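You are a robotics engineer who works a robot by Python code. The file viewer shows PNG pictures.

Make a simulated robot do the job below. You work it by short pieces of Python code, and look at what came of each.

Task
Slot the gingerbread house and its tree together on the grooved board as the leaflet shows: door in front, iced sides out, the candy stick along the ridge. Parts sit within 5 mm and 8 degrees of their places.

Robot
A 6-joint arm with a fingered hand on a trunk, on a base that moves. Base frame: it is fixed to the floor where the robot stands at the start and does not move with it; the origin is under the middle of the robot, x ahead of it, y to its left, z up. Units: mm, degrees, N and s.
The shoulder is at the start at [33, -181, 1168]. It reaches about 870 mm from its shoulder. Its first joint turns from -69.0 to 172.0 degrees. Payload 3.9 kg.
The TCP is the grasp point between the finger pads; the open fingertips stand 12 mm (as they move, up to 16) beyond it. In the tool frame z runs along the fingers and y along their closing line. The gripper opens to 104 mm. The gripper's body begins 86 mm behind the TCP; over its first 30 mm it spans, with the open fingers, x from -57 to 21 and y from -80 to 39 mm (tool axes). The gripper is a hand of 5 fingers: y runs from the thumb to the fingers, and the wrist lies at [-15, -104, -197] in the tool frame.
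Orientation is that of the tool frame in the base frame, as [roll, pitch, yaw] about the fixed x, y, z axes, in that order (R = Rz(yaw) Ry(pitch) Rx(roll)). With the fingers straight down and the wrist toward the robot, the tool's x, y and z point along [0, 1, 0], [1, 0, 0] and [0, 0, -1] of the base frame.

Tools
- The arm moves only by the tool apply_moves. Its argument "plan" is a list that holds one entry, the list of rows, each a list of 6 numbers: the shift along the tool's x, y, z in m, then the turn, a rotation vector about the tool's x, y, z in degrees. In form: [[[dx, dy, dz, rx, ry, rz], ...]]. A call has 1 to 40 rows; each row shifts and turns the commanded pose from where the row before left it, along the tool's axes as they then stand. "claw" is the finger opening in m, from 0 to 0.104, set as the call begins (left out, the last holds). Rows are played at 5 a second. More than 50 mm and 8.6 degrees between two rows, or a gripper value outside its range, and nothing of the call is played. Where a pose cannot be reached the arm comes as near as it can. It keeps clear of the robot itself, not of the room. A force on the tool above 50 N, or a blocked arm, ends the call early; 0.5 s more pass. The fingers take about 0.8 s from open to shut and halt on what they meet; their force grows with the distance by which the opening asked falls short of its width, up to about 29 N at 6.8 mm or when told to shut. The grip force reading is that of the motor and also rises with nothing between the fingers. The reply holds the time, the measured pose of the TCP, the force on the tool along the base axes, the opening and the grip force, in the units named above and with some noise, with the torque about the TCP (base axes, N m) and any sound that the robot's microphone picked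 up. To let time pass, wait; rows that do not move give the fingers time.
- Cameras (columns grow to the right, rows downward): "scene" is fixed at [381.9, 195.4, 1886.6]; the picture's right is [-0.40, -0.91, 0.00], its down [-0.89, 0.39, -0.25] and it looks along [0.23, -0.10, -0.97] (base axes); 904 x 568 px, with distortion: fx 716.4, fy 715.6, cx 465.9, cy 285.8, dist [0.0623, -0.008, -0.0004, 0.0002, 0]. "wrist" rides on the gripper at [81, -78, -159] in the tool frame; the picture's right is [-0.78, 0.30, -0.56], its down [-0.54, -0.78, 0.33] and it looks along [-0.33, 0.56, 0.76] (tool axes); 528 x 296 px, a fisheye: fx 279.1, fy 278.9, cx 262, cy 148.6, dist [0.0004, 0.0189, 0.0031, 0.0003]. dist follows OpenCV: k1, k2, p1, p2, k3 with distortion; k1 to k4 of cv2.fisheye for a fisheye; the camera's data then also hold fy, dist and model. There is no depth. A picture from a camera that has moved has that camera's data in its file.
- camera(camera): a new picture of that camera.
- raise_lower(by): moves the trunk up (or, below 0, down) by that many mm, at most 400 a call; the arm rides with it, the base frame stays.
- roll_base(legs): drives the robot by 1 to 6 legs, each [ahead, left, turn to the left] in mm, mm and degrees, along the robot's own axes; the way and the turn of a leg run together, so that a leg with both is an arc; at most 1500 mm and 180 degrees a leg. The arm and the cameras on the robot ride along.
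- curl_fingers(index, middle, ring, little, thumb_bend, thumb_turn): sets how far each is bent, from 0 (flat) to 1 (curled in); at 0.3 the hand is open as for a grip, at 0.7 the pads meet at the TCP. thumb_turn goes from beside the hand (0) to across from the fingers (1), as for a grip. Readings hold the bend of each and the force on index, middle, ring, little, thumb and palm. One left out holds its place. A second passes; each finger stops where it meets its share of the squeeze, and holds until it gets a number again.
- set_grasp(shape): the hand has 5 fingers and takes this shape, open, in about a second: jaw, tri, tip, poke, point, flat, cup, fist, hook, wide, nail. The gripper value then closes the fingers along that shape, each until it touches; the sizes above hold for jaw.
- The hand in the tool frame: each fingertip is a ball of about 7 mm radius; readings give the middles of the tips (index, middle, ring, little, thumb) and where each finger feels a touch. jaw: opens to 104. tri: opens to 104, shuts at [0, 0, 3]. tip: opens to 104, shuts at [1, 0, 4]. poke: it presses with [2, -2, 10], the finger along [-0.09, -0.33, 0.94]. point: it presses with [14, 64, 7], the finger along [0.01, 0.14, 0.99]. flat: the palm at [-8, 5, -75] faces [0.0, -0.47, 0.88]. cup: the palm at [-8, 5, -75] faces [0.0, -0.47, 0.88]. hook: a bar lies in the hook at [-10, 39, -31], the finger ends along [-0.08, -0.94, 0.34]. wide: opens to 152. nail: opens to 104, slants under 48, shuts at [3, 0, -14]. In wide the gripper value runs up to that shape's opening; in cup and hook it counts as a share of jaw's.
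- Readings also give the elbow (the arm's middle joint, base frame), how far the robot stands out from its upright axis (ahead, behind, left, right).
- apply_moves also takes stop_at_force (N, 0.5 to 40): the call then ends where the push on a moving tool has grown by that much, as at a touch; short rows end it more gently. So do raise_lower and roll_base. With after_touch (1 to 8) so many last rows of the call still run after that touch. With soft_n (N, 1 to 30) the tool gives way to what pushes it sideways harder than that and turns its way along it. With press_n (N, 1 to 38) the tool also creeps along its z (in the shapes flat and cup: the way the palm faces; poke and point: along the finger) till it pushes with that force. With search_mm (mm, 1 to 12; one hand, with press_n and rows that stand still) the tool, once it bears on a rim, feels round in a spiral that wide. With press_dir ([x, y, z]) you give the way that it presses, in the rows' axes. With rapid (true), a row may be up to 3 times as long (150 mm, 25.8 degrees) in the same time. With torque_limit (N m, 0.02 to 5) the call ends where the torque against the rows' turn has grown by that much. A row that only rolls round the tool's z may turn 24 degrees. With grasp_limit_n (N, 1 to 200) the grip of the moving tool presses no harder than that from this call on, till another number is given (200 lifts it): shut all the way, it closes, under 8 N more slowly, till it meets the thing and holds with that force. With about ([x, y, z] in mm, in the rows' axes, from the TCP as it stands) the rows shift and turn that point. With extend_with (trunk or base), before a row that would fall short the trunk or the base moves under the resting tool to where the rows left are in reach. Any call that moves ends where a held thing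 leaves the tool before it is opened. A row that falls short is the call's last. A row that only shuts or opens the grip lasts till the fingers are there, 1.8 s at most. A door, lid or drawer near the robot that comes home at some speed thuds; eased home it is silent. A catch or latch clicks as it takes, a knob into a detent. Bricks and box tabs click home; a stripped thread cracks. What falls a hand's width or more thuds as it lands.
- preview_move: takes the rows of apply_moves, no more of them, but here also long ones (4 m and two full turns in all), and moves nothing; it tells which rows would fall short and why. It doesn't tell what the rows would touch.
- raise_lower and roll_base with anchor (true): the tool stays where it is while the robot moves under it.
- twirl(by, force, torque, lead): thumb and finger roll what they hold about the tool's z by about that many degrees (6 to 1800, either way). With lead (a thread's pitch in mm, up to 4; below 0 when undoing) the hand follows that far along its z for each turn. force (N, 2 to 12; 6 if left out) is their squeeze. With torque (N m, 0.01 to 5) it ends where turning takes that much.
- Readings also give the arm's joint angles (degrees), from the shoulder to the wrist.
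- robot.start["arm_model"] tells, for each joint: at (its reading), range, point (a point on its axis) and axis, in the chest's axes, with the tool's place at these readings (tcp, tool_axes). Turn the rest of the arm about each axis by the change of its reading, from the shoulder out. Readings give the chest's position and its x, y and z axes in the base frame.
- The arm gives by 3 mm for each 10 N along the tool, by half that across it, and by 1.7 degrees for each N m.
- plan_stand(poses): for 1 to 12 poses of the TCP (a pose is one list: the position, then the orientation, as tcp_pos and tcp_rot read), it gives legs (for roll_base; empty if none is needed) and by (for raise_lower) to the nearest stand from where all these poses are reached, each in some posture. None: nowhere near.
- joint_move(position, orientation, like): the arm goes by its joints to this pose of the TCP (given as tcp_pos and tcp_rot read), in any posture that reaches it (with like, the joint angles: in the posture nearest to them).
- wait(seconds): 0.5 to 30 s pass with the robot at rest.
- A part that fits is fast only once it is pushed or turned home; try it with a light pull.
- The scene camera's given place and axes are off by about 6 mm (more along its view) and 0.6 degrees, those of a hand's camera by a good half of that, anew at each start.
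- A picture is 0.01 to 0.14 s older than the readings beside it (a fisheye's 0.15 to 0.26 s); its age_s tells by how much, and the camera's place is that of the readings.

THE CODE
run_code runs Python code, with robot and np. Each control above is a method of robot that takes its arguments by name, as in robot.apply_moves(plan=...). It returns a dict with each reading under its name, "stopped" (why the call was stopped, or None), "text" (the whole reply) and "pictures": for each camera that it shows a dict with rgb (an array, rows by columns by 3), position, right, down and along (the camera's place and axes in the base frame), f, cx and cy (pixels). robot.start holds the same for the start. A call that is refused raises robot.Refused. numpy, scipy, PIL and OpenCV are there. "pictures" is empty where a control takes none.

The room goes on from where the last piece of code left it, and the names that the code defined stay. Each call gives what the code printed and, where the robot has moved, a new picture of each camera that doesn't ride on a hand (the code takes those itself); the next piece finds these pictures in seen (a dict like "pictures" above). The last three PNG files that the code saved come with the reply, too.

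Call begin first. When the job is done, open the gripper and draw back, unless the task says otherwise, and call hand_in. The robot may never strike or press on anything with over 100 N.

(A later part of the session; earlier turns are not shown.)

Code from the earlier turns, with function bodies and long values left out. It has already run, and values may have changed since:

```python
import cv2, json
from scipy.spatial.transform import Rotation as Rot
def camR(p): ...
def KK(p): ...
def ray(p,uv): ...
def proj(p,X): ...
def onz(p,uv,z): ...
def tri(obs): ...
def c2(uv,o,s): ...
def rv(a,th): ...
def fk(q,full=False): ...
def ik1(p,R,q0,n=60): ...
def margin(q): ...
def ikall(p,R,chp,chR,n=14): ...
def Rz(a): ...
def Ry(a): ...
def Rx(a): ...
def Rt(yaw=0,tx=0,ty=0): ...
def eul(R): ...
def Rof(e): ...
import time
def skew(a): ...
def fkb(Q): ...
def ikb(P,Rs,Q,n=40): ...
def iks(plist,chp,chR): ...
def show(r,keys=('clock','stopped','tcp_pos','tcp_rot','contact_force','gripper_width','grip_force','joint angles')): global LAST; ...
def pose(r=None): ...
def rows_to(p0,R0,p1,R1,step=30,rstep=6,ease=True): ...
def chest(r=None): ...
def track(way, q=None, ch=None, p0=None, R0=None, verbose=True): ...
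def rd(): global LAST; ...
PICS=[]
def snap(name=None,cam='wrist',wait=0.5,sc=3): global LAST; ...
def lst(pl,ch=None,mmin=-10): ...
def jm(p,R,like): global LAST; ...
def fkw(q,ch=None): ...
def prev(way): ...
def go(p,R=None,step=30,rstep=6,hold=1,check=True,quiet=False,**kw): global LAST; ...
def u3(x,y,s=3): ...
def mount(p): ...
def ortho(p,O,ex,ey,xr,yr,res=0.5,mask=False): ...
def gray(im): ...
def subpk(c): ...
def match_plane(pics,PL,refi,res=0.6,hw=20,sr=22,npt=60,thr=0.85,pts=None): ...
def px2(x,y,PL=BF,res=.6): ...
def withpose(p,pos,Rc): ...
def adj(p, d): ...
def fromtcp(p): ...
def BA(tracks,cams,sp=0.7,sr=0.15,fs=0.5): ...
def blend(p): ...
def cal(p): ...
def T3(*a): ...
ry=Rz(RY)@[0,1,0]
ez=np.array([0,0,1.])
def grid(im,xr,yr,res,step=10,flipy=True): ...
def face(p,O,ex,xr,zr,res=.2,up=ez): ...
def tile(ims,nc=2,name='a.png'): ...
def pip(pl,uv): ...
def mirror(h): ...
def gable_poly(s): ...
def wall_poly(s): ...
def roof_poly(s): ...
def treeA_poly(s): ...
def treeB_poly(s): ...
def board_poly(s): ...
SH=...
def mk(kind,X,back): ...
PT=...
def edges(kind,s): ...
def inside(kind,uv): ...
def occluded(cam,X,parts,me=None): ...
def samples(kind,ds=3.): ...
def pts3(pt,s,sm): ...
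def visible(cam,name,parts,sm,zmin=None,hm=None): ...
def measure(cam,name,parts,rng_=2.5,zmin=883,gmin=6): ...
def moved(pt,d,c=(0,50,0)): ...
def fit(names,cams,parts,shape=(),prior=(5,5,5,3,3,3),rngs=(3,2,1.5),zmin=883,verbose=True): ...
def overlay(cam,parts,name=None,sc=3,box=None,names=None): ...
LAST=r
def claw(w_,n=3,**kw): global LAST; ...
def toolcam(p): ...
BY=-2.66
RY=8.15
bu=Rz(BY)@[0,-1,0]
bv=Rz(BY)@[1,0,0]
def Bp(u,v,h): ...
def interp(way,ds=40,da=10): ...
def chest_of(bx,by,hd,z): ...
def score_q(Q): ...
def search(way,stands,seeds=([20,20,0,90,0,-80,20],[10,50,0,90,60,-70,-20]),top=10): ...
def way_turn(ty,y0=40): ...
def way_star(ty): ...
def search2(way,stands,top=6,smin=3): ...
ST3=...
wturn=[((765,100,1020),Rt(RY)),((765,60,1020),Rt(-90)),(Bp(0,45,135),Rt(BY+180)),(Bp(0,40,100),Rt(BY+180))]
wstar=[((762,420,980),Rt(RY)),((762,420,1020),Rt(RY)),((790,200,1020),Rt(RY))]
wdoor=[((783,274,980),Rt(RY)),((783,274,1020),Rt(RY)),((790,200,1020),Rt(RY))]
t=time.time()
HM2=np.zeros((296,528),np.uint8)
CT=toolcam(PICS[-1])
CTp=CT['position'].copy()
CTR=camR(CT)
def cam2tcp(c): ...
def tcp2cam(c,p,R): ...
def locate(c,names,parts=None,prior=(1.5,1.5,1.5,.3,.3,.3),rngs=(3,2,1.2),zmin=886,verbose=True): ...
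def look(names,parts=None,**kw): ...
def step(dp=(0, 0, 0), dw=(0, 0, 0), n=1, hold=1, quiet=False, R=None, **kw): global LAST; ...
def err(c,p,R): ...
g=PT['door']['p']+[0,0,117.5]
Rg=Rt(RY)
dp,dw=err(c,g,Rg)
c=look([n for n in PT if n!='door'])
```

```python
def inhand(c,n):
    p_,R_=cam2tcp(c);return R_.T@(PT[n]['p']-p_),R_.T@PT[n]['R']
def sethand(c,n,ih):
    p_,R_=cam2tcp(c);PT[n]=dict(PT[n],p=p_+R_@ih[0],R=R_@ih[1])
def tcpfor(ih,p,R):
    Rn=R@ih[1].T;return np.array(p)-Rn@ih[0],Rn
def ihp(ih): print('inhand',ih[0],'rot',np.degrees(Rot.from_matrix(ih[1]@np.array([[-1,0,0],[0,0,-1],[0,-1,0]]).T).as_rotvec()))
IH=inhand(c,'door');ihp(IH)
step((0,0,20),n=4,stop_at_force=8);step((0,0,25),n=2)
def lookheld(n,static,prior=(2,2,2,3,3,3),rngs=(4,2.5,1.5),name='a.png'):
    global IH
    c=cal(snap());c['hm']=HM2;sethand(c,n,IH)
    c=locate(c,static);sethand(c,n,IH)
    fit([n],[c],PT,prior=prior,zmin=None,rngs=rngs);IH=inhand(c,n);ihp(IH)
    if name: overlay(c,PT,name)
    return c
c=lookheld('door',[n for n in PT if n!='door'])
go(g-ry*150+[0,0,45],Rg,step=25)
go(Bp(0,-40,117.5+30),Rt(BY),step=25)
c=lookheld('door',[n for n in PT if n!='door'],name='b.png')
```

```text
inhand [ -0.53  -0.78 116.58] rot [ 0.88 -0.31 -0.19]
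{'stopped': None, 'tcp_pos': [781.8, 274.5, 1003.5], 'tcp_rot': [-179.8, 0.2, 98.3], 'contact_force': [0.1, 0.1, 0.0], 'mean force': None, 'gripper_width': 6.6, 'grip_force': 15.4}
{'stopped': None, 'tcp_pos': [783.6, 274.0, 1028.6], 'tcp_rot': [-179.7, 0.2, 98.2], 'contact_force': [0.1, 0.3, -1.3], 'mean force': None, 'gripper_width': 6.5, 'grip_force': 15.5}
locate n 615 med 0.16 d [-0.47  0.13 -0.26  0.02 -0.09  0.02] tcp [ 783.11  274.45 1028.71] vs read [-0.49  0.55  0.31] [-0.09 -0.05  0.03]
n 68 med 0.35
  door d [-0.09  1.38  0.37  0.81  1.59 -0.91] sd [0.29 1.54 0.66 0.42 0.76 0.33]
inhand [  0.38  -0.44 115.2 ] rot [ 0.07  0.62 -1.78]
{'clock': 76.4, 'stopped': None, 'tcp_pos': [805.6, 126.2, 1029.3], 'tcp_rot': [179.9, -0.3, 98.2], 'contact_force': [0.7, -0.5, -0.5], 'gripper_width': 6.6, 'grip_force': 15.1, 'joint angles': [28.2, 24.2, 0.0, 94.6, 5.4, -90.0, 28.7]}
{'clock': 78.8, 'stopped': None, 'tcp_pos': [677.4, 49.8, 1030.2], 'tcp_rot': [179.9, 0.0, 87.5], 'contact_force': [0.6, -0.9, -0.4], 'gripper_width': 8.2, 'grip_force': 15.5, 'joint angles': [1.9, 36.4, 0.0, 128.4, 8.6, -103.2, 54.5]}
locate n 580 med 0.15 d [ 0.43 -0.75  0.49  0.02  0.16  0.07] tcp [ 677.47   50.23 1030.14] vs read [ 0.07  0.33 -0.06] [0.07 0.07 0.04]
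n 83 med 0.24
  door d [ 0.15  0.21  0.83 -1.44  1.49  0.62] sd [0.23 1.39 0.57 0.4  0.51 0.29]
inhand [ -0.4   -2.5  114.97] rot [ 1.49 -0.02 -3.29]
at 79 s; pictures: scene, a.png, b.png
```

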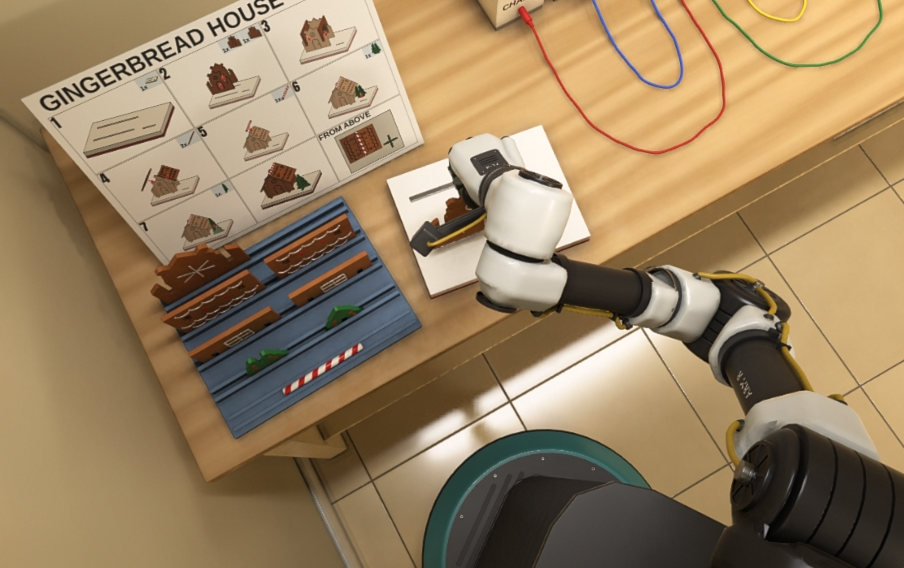

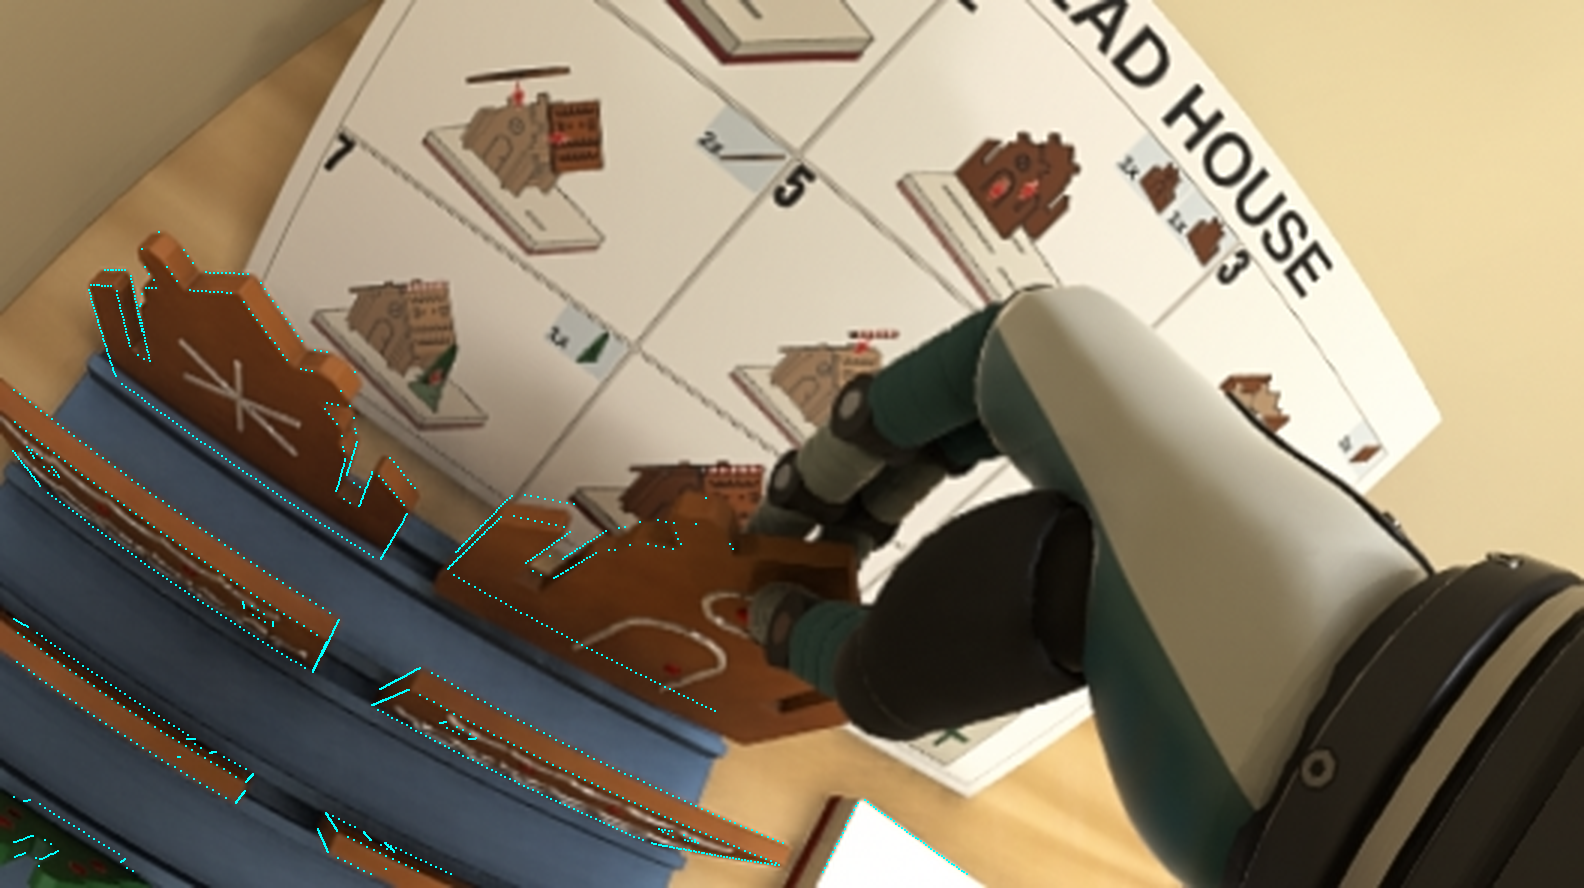

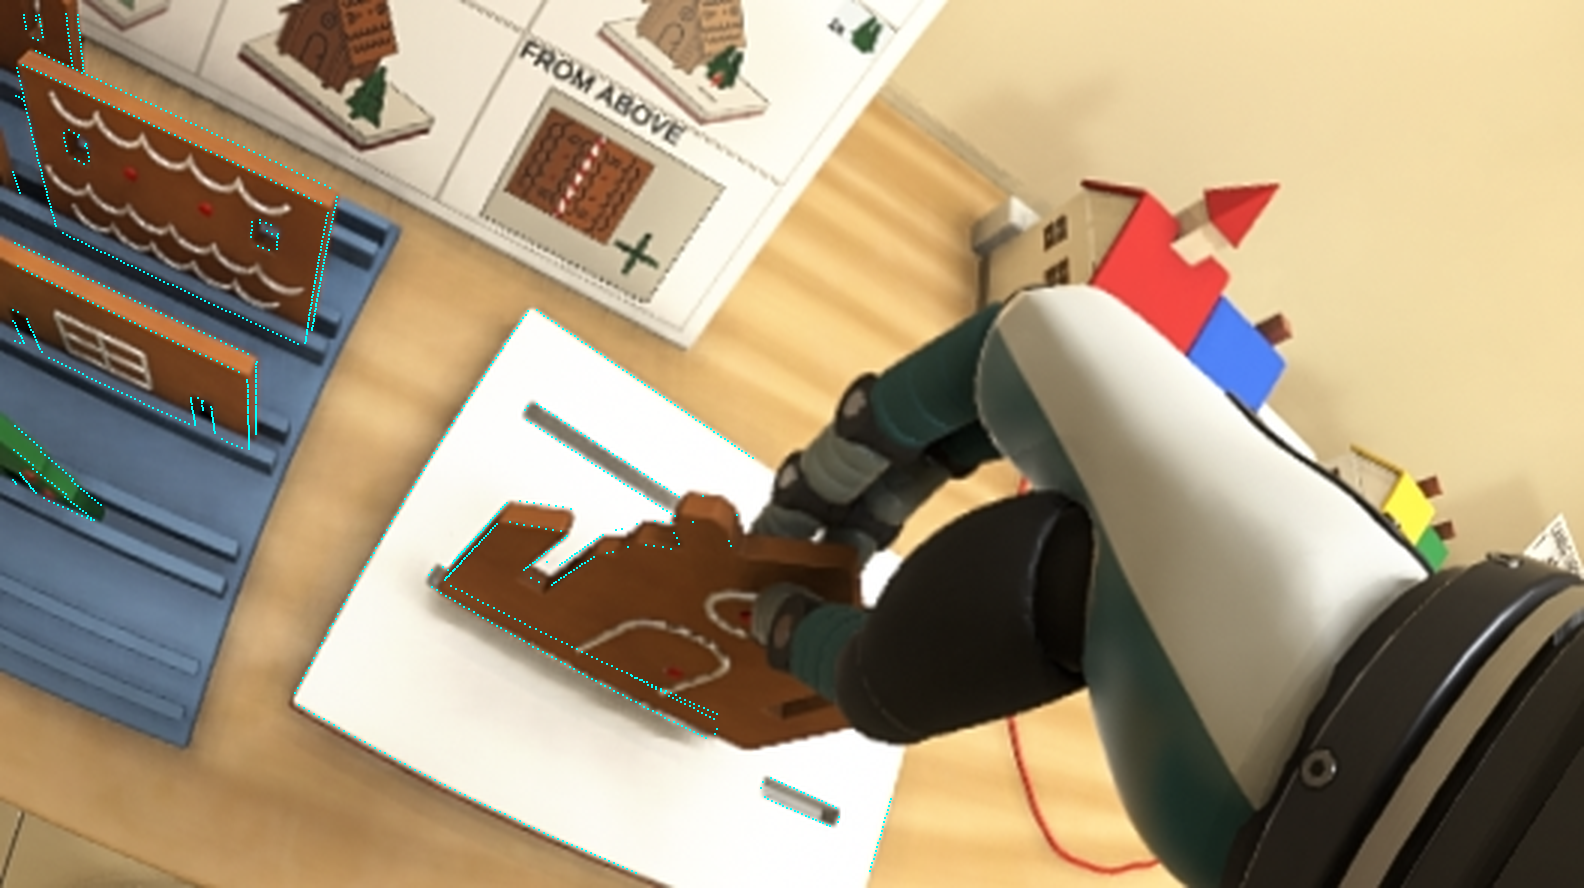

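```python
HM3=np.zeros((296,528),np.uint8)
cv2.fillPoly(HM3,[(np.array([(745,540),(762,500),(772,455),(805,438),(833,395),(870,368),(1000,293),(1040,281),(1110,283),(1240,388),(1435,563),(1584,553),(1584,888),(1170,888),(1085,697),(905,750),(862,744),(828,702),(763,672),(743,625),(753,588),(800,578),(862,598),(872,560),(850,540)])/3).astype(np.int32)],1)
HM3=cv2.dilate(HM3,np.ones((3,3),np.uint8))
def gradimg(c):
    im=cv2.GaussianBlur(c['rgb'].astype(np.float32),(0,0),0.9)
    return cv2.Sobel(im,-1,1,0)/8,cv2.Sobel(im,-1,0,1)/8
def coarse(n,cams,piv,R0,ranges,zmin=None):
    # rotations (deg) about the axes R0 through piv
    import itertools
    pt=PT[n];sm=samples(pt['kind'],3.);X,D=pts3(pt,SH[pt['kind']],sm);V=[]
    for c in cams:
        vis,uv,nn,cr,gap=visible(c,n,PT,sm,zmin);V.append((c,vis&~cr,nn,gradimg(c)))
    best=[]
    for w_ in itertools.product(*ranges):
        dR=R0@Rot.from_rotvec(np.radians(w_[:3])).as_matrix()@R0.T;t_=R0@np.array(w_[3:]) if len(w_)>3 else 0
        Y=(X-piv)@dR.T+piv+t_;s=0
        for c,vis,nn,(gx,gy) in V:
            uv=proj(c,Y[vis]).reshape(-1,1,2).astype(np.float32)
            g_=cv2.remap(gx,uv,None,cv2.INTER_LINEAR)[:,0]*nn[vis,:1]+cv2.remap(gy,uv,None,cv2.INTER_LINEAR)[:,0]*nn[vis,1:]
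            s+=np.sqrt(np.linalg.norm(g_,axis=1)).sum()
        best.append((s,w_,dR,t_))
    s,w_,dR,t_=max(best,key=lambda b:b[0]);print('coarse',w_)
    PT[n]=dict(pt,p=dR@(pt['p']-piv)+piv+t_,R=dR@pt['R'])
IH0=(np.array([0,1.0,117.5]),np.array([[-1,0,0],[0,0,-1],[0,-1,0.]]).T)
c['hm']=HM3;sethand(c,'door',IH0);p_,R_=cam2tcp(c)
coarse('door',[c],p_+R_@[0,1,2.5],R_,[np.arange(-10,10.1,1),np.arange(-4,4.1,1),np.arange(-6,6.1,1.5)])
fit(['door'],[c],PT,prior=(2,2,2,3,3,3),zmin=None);IH=inhand(c,'door');ihp(IH)
overlay(c,PT,'a.png',7,(120,110,330,280));print(LAST['text'])
```

```text
coarse (np.float64(5.0), np.float64(0.0), np.float64(-1.5))
n 165 med 0.19
  door d [-0.08  1.07  0.19  0.33 -0.25 -0.49] sd [0.14 0.54 0.22 0.11 0.12 0.16]
inhand [  0.38  -8.85 116.  ] rot [ 4.68  0.49 -1.22]
clock: 79.3
tcp_pos: [677.4, 49.9, 1030.2]
tcp_rot: [179.8, 0.1, 87.5]
contact_force: [0.2, -1.3, -0.3]
mean force: [-0.16, 0.21, -0.68]
moment: [0.02, -0.03, 0.02]
gripper_width: 8.2
grip_force: 14.6
shape: tri
bend: [0.7, 0.68, 1.0, 1.0, 0.67, 1.0]
finger forces: [6.2, 5.1, 0.1, 0.1, 11.2, 0.0]
fingertips: [[7.8, 9.0, 3.4], [-8.3, 10.4, 3.7], [-25.3, -4.2, -65.2], [-36.6, -6.0, -69.8], [-0.1, -7.7, 1.6]]
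touch: [[7.5, 4.2, 3.1], [-9.3, 4.8, 2.4], -, -, [-0.6, -1.5, 2.4]]
joint angles: [1.9, 36.4, 0.0, 128.4, 8.5, -103.2, 54.4]
elbow: [401.3, -156.0, 1057.5]
trunk travel left (down, up): [-427.0, 30.0]
robot x, y, heading: [118.3, 102.1, 40.3]
stands out: [435.0, 304.0, 284.0, 459.0]
chest position: [100.8, 76.0, 1323.6]
chest axes: [[0.7611, 0.6487, -0.0034], [-0.6487, 0.7611, 0.0033], [0.0047, -0.0003, 1.0]]
at 79 s; pictures: a.png
```

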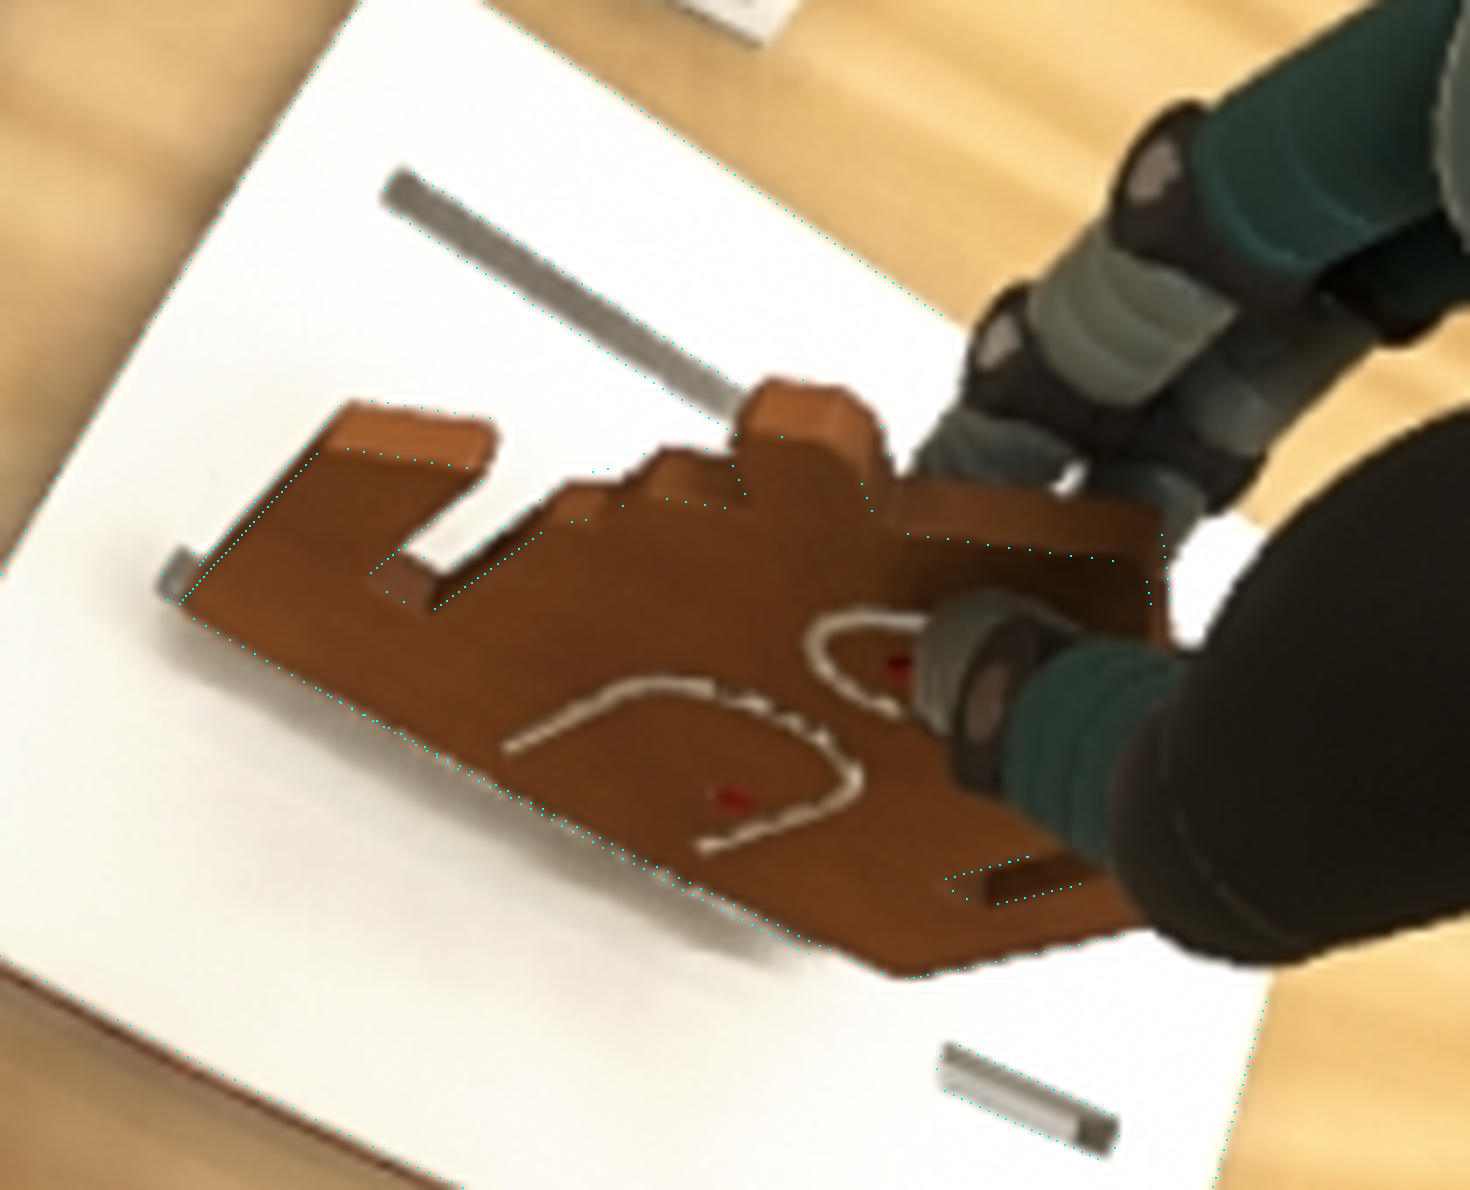

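```python
def lookheld(n,static,prior=(1.5,1,1.5,3,3,3),rngs=(3,2,1.5),name='a.png',co=False,box=(100,90,400,290),zmin=None,hm=None,sc=5):
    global IH
    c=cal(snap());c['hm']=HM3 if hm is None else hm;sethand(c,n,IH)
    c=locate(c,static);sethand(c,n,IH)
    if co:
        p_,R_=cam2tcp(c);coarse(n,[c],p_+R_@[0,1,2.5],R_,[np.arange(-7,7.1,1),np.arange(-4,4.1,1),np.arange(-4.5,4.6,1.5)],zmin)
    fit([n],[c],PT,prior=prior,zmin=zmin,rngs=rngs);IH=inhand(c,n);ihp(IH)
    if name: overlay(c,PT,name,sc,box)
    return c
def perr(n,p,R):
    # error of the part, in the target's own axes (u, v, n)
    e=R.T@(PT[n]['p']-p);a=np.degrees(Rot.from_matrix(R.T@PT[n]['R']).as_rotvec());print('part err uvn',e,'rot',a);return e,a
def bring(c,p,R,**kw):
    dp,dw=err(c,*tcpfor(IH,p,R));n=max(1,int(np.linalg.norm(dp)/8),int(np.linalg.norm(dw)/3));return step(dp,dw,n=n,**kw)
Rdoor=np.array([bu,ez,-bv]).T
others=lambda n:[k for k in PT if k!=n]
bring(c,Bp(0,-40,6),Rdoor,stop_at_force=5)
c=lookheld('door',others('door'));perr('door',Bp(0,-40,6),Rdoor);
```

```text
{'stopped': None, 'tcp_pos': [674.6, 53.0, 1006.8], 'tcp_rot': [175.6, 0.7, 85.8], 'contact_force': [0.2, 0.1, -0.3], 'mean force': None, 'gripper_width': 8.2, 'grip_force': 14.8}
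locate n 484 med 0.12 d [-0.34  0.89  0.57  0.01  0.12  0.05] tcp [ 675.01   52.77 1006.79] vs read [ 0.11 -0.03 -0.31] [-0.01  0.1   0.15]
n 166 med 0.15
  door d [-0.07  0.21  0.58 -0.4   0.03 -0.04] sd [0.13 0.47 0.2  0.11 0.12 0.16]
inhand [  0.46  -9.76 115.71] rot [ 5.08  0.52 -1.26]
part err uvn [-0.65  1.41  3.26] rot [-0.79 -0.12  0.24]
at 81 s; pictures: scene, a.png
```

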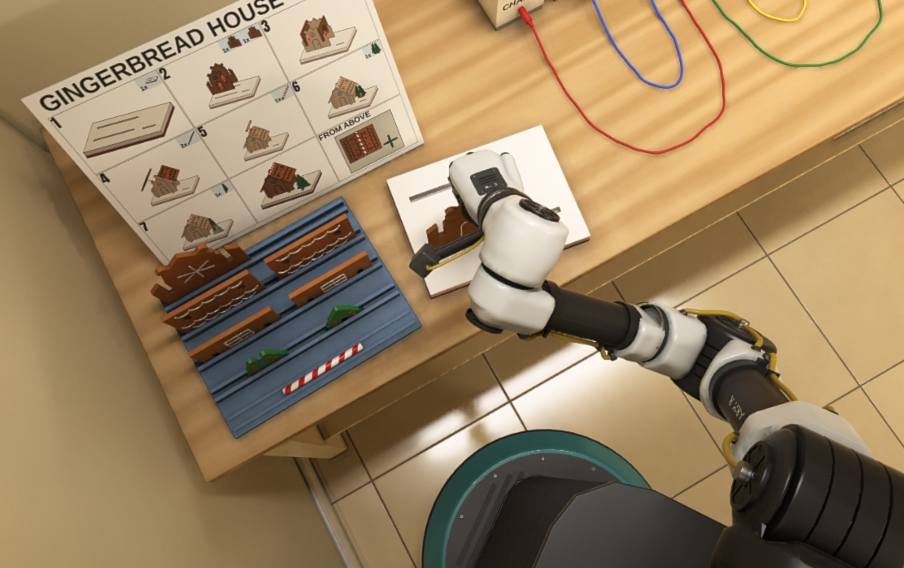

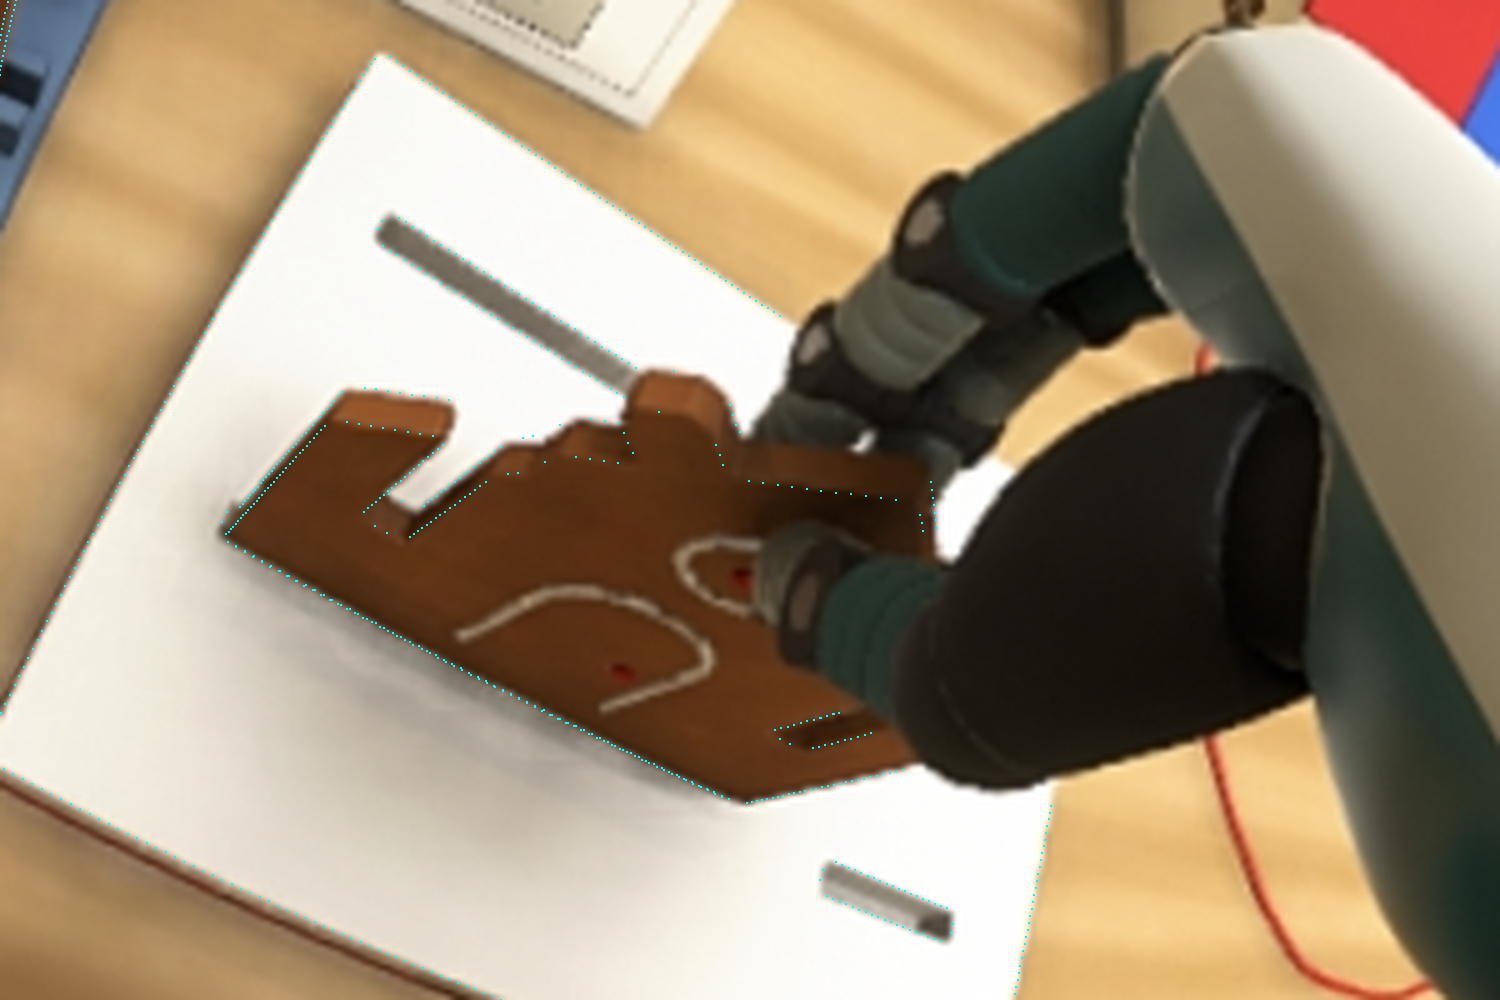

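```python
def servo(n,p,R,tol=(0.5,0.9,0.4),it=4,static=None,**kw):
    global c
    for k in range(it):
        bring(c,p,R,quiet=True,hold=2)
        c=lookheld(n,static or others(n),**kw);e,a=perr(n,p,R)
        if (np.abs(e)<tol).all() and np.abs(a).max()<0.6: break
servo('door',Bp(0,-40,3),Rdoor)
```

```text
locate n 468 med 0.1 d [ 0.13 -0.    0.07  0.05  0.07  0.06] tcp [ 676.51   51.78 1001.42] vs read [0.31 0.58 0.82] [0.03 0.03 0.04]
n 162 med 0.41
  door d [-0.67 -2.72 -0.55 -1.4   0.99 -1.37] sd [0.18 0.55 0.24 0.15 0.15 0.25]
inhand [  2.32 -10.73 118.32] rot [ 6.5   1.92 -2.19]
part err uvn [-2.66 -3.64  0.62] rot [-1.31  0.87 -1.66]
locate n 465 med 0.1 d [ 0.35 -0.77  1.01  0.01  0.04  0.02] tcp [ 674.66   52.2  1004.97] vs read [1.16 0.2  0.37] [0.03 0.01 0.01]
n 150 med 0.25
  door d [ 0.23 -1.8  -0.05 -2.28 -0.07 -0.2 ] sd [0.17 0.53 0.24 0.17 0.14 0.24]
inhand [  2.24 -12.85 119.85] rot [ 8.78  2.07 -2.15]
part err uvn [ 0.48 -1.83  1.36] rot [-2.13  0.3  -0.21]
locate n 457 med 0.11 d [-0.08  0.61  0.49  0.08  0.07  0.12] tcp [ 671.35   52.58 1007.35] vs read [-0.65 -1.22 -0.55] [-0.06  0.11  0.03]
n 144 med 0.26
  door d [-0.2  -0.19  0.52 -1.97  0.51 -0.76] sd [0.17 0.51 0.25 0.17 0.15 0.23]
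inhand [  3.   -15.11 119.63] rot [10.75  2.83 -2.63]
part err uvn [0.46 0.53 2.34] rot [-1.91  0.3  -0.48]
locate n 454 med 0.09 d [ 0.26  0.06 -0.1   0.03  0.11  0.06] tcp [ 670.4    54.48 1007.14] vs read [-0.9  -0.12  0.04] [0.05 0.17 0.09]
n 133 med 0.23
  door d [-0.37 -0.65  0.99 -1.9   0.34 -0.2 ] sd [0.18 0.55 0.28 0.17 0.16 0.23]
inhand [  3.44 -17.84 119.73] rot [12.64  3.02 -3.  ]
part err uvn [-0.47 -0.1   2.27] rot [-2.01  0.07 -0.01]
at 86 s; pictures: scene, a.png
```

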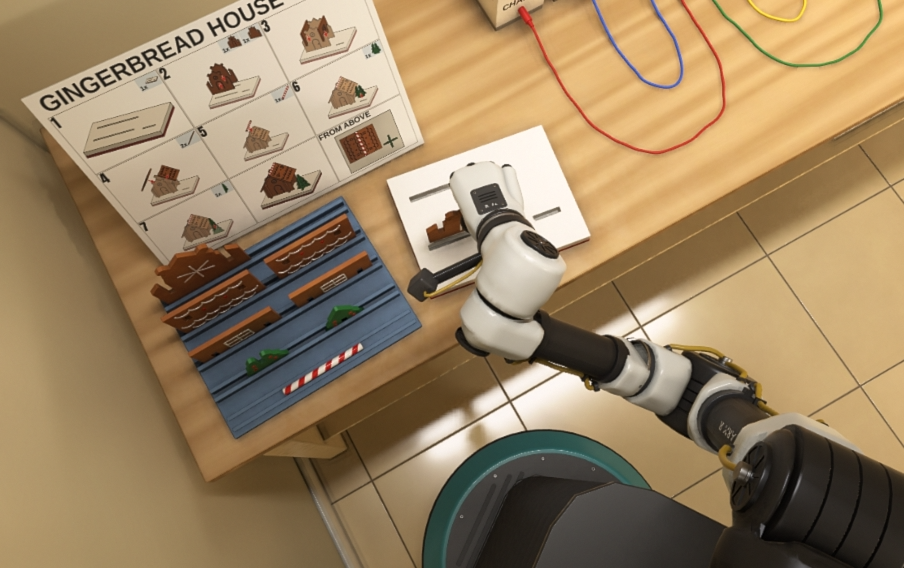

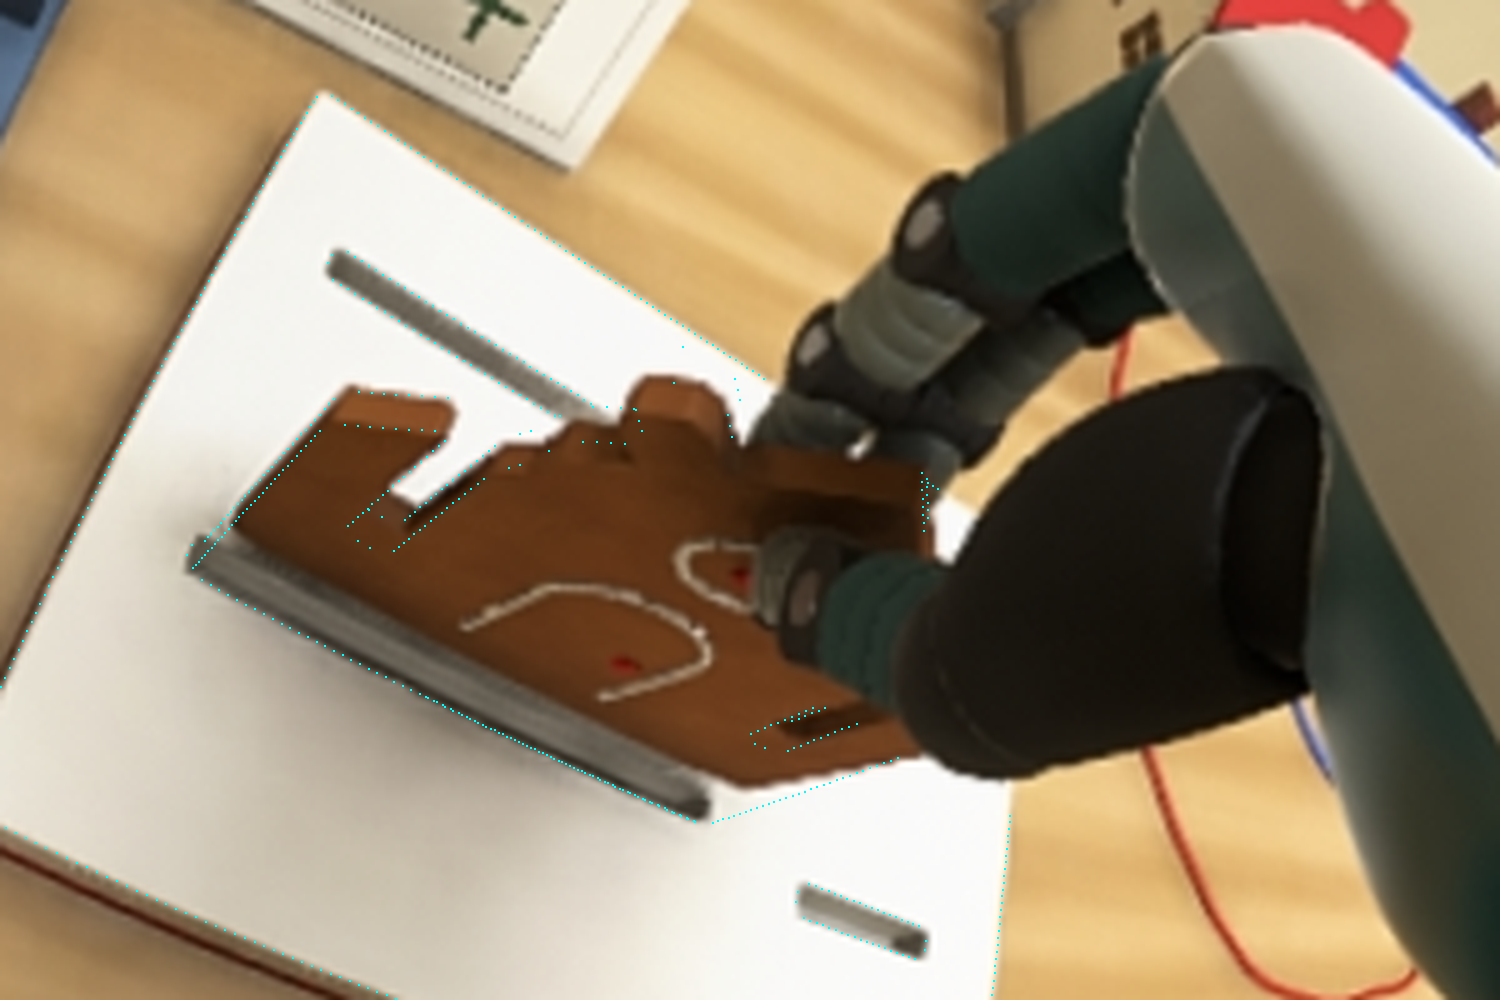

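```python
def hue_ok(kind,px):
    R_,G_,B_=px[...,0]+1,px[...,1]+1,px[...,2]+1
    if kind.startswith('tree'): return (G_>1.15*R_)&(G_>1.2*B_)
    return (R_>1.38*G_)&(R_>1.9*B_)
def measure(cam,name,parts,rng_=2.5,zmin=883,gmin=6):
    pt=parts[name];kind=pt['kind']
    sm=samples(kind);vis,uv,nn,cr,gap=visible(cam,name,parts,sm,zmin)
    vis&=~(cr&(gap<3.0))
    sm,uv,nn,cr=sm[vis],uv[vis],nn[vis],cr[vis]
    if len(sm)==0: return None
    X,D=pts3(pt,SH[kind],sm);n=pt['R'][:,2];m=np.cross(D,n)
    Xi=X-m*1.0-(n*sm[:,2:3]*1.0 if kind!='board' else 0)
    sg=np.sign(((proj(cam,Xi).reshape(-1,2)-uv)*nn).sum(1));nn=nn*np.where(sg==0,1,sg)[:,None]   # nn points into the part
    ts=np.arange(-rng_-2,rng_+2.01,.25);im=cam['rgb'].astype(np.float32);tg=np.c_[nn[:,1],-nn[:,0]]
    pr=0
    for o in (-.7,0,.7):
        P=(uv+o*tg)[:,None]+ts[None,:,None]*nn[:,None]
        pr=pr+cv2.remap(im,P[...,0].astype(np.float32),P[...,1].astype(np.float32),cv2.INTER_CUBIC)/3
    g=np.linalg.norm(pr[:,8:-4]-pr[:,4:-8],axis=2);tt=ts[6:-6];ins=pr[:,12:];out=pr[:,:-12]
    if kind=='board': good=(ins.sum(2)>out.sum(2))&(ins[...,2]>0.7*ins[...,0])&~hue_ok('g',out)
    else: good=hue_ok(kind,ins)
    k=(g*good*np.exp(-.5*(tt/(rng_*.9))**2)).argmax(1);i=np.arange(len(k))
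    for it in range(3):
        k=np.clip(k,1,len(tt)-2);k=k+(g[i,k+1]>g[i,k])-(g[i,k-1]>g[i,k]).astype(int)
    ok=(k>0)&(k<len(tt)-1);k=np.clip(k,1,len(tt)-2);a,b,c=g[i,k-1],g[i,k],g[i,k+1]
    ok&=(b>gmin)&(b>=a)&(b>=c)&good[i,k]
    off=tt[k]+.25*(a-c)/(2*(a-2*b+c)-1e-9)
    return dict(sm=sm[ok],uv=(uv+off[:,None]*nn)[ok],nn=nn[ok],w=np.clip(b[ok]/25,0.2,1))
IH=(np.array([0.4,-9.0,116.]),Rot.from_rotvec(np.radians([4.7,.5,-1.2])).as_matrix()@IH0[1])
c=lookheld('door',others('door'),co=True);perr('door',Bp(0,-40,3),Rdoor);
```

```text
locate n 438 med 0.1 d [ 0.36  0.34 -0.05  0.01  0.15  0.05] tcp [ 670.24   54.39 1006.96] vs read [-1.06 -0.21 -0.14] [0.1  0.19 0.11]
coarse (np.float64(-1.0), np.float64(0.0), np.float64(0.0))
n 161 med 0.15
  door d [-0.02 -0.5  -0.24  0.01  0.57 -0.02] sd [0.14 0.49 0.2  0.1  0.12 0.15]
inhand [  0.45  -6.8  116.67] rot [ 3.69  0.53 -1.77]
part err uvn [ 2.85  4.9  -7.66] rot [ 6.91 -1.14  2.55]
at 87 s; pictures: scene, a.png
```

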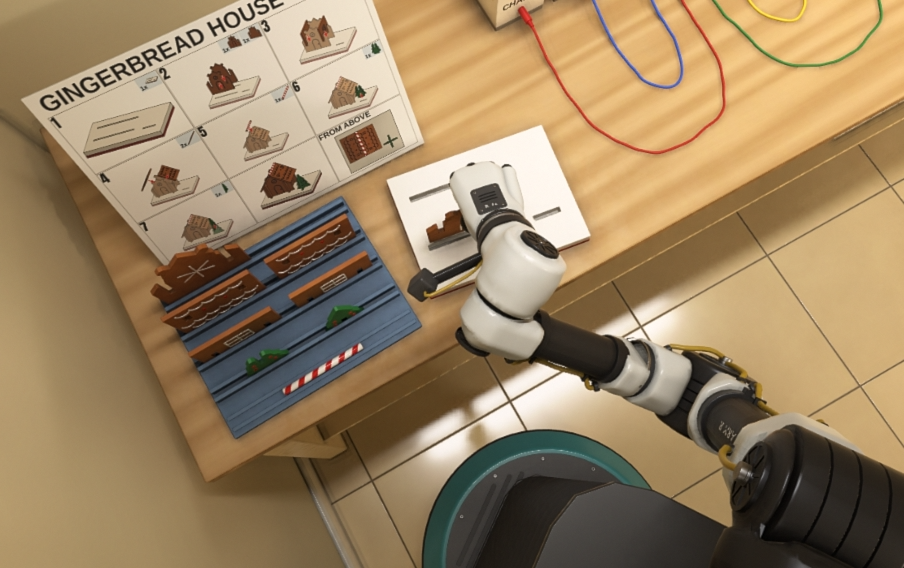

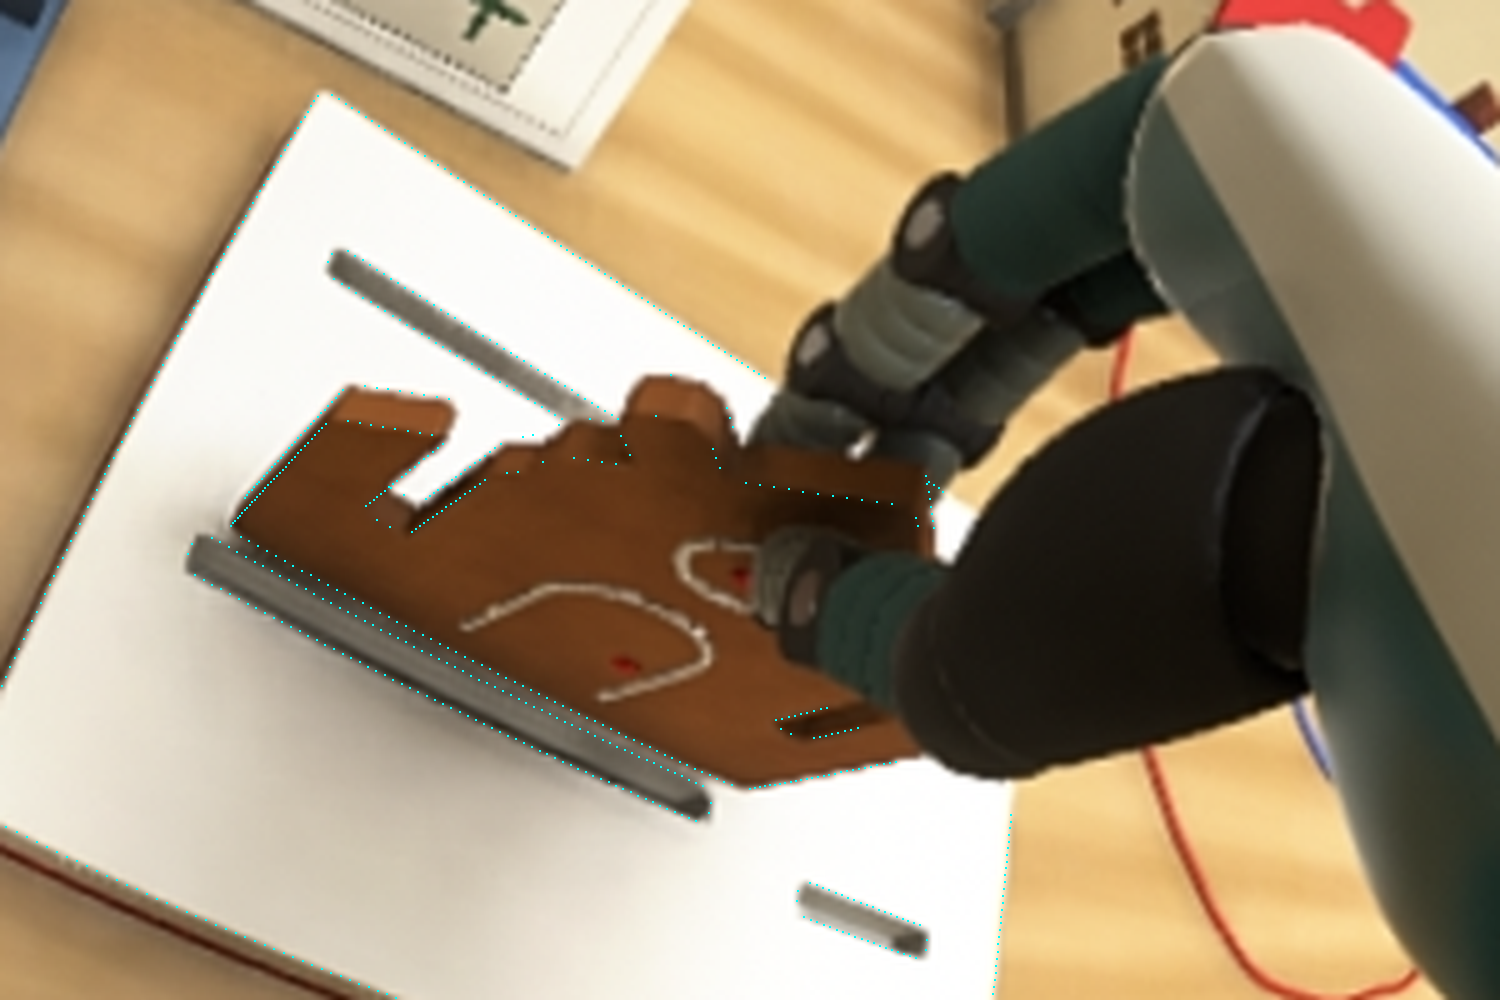

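```python
IH=(np.array([0.4,-8.6,116.2]),Rot.from_rotvec(np.radians([4.6,.5,-1.5])).as_matrix()@IH0[1])
bring(c,Bp(0,-40,5),Rdoor,hold=2)
c=lookheld('door',others('door'));perr('door',Bp(0,-40,5),Rdoor)
bring(c,Bp(0,-40,3),Rdoor,hold=2)
c=lookheld('door',others('door'),name='b.png');perr('door',Bp(0,-40,3),Rdoor);
```

```text
{'stopped': None, 'tcp_pos': [674.8, 52.6, 1005.2], 'tcp_rot': [175.1, 0.2, 86.1], 'contact_force': [1.0, 0.4, -0.3], 'mean force': [-0.13, 0.15, -0.67], 'gripper_width': 6.6, 'grip_force': 15.0}
locate n 477 med 0.11 d [0.23 0.07 0.13 0.07 0.01 0.02] tcp [ 676.01   51.37 1004.8 ] vs read [-0.29  0.17 -0.3 ] [-0.04  0.08 -0.1 ]
n 159 med 0.14
  door d [ 0.15 -0.43 -1.61  1.31  0.08  0.15] sd [0.14 0.49 0.21 0.1  0.12 0.16]
inhand [  0.19  -5.89 116.83] rot [ 3.29  0.37 -1.58]
part err uvn [ 0.12 -0.38 -2.83] rot [ 1.53  0.25 -0.04]
{'stopped': None, 'tcp_pos': [677.4, 53.5, 1002.8], 'tcp_rot': [176.9, 0.1, 85.9], 'contact_force': [-0.5, -0.1, -0.6], 'mean force': [-0.11, 0.2, -0.9], 'gripper_width': 6.6, 'grip_force': 14.7}
locate n 472 med 0.13 d [-0.42  0.96  0.24 -0.02 -0.03  0.06] tcp [ 676.97   52.61 1002.98] vs read [-0.43 -0.99 -0.02] [-0.16 -0.1   0.09]
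n 126 med 0.16
  door d [-0.18 -0.21  0.17 -0.29  0.27 -0.19] sd [0.16 0.55 0.22 0.19 0.15 0.19]
inhand [  0.53  -6.33 117.02] rot [ 3.58  0.57 -1.84]
part err uvn [-1.76 -0.47 -0.01] rot [-0.37  0.5  -0.36]
at 89 s; pictures: scene, a.png, b.png
```

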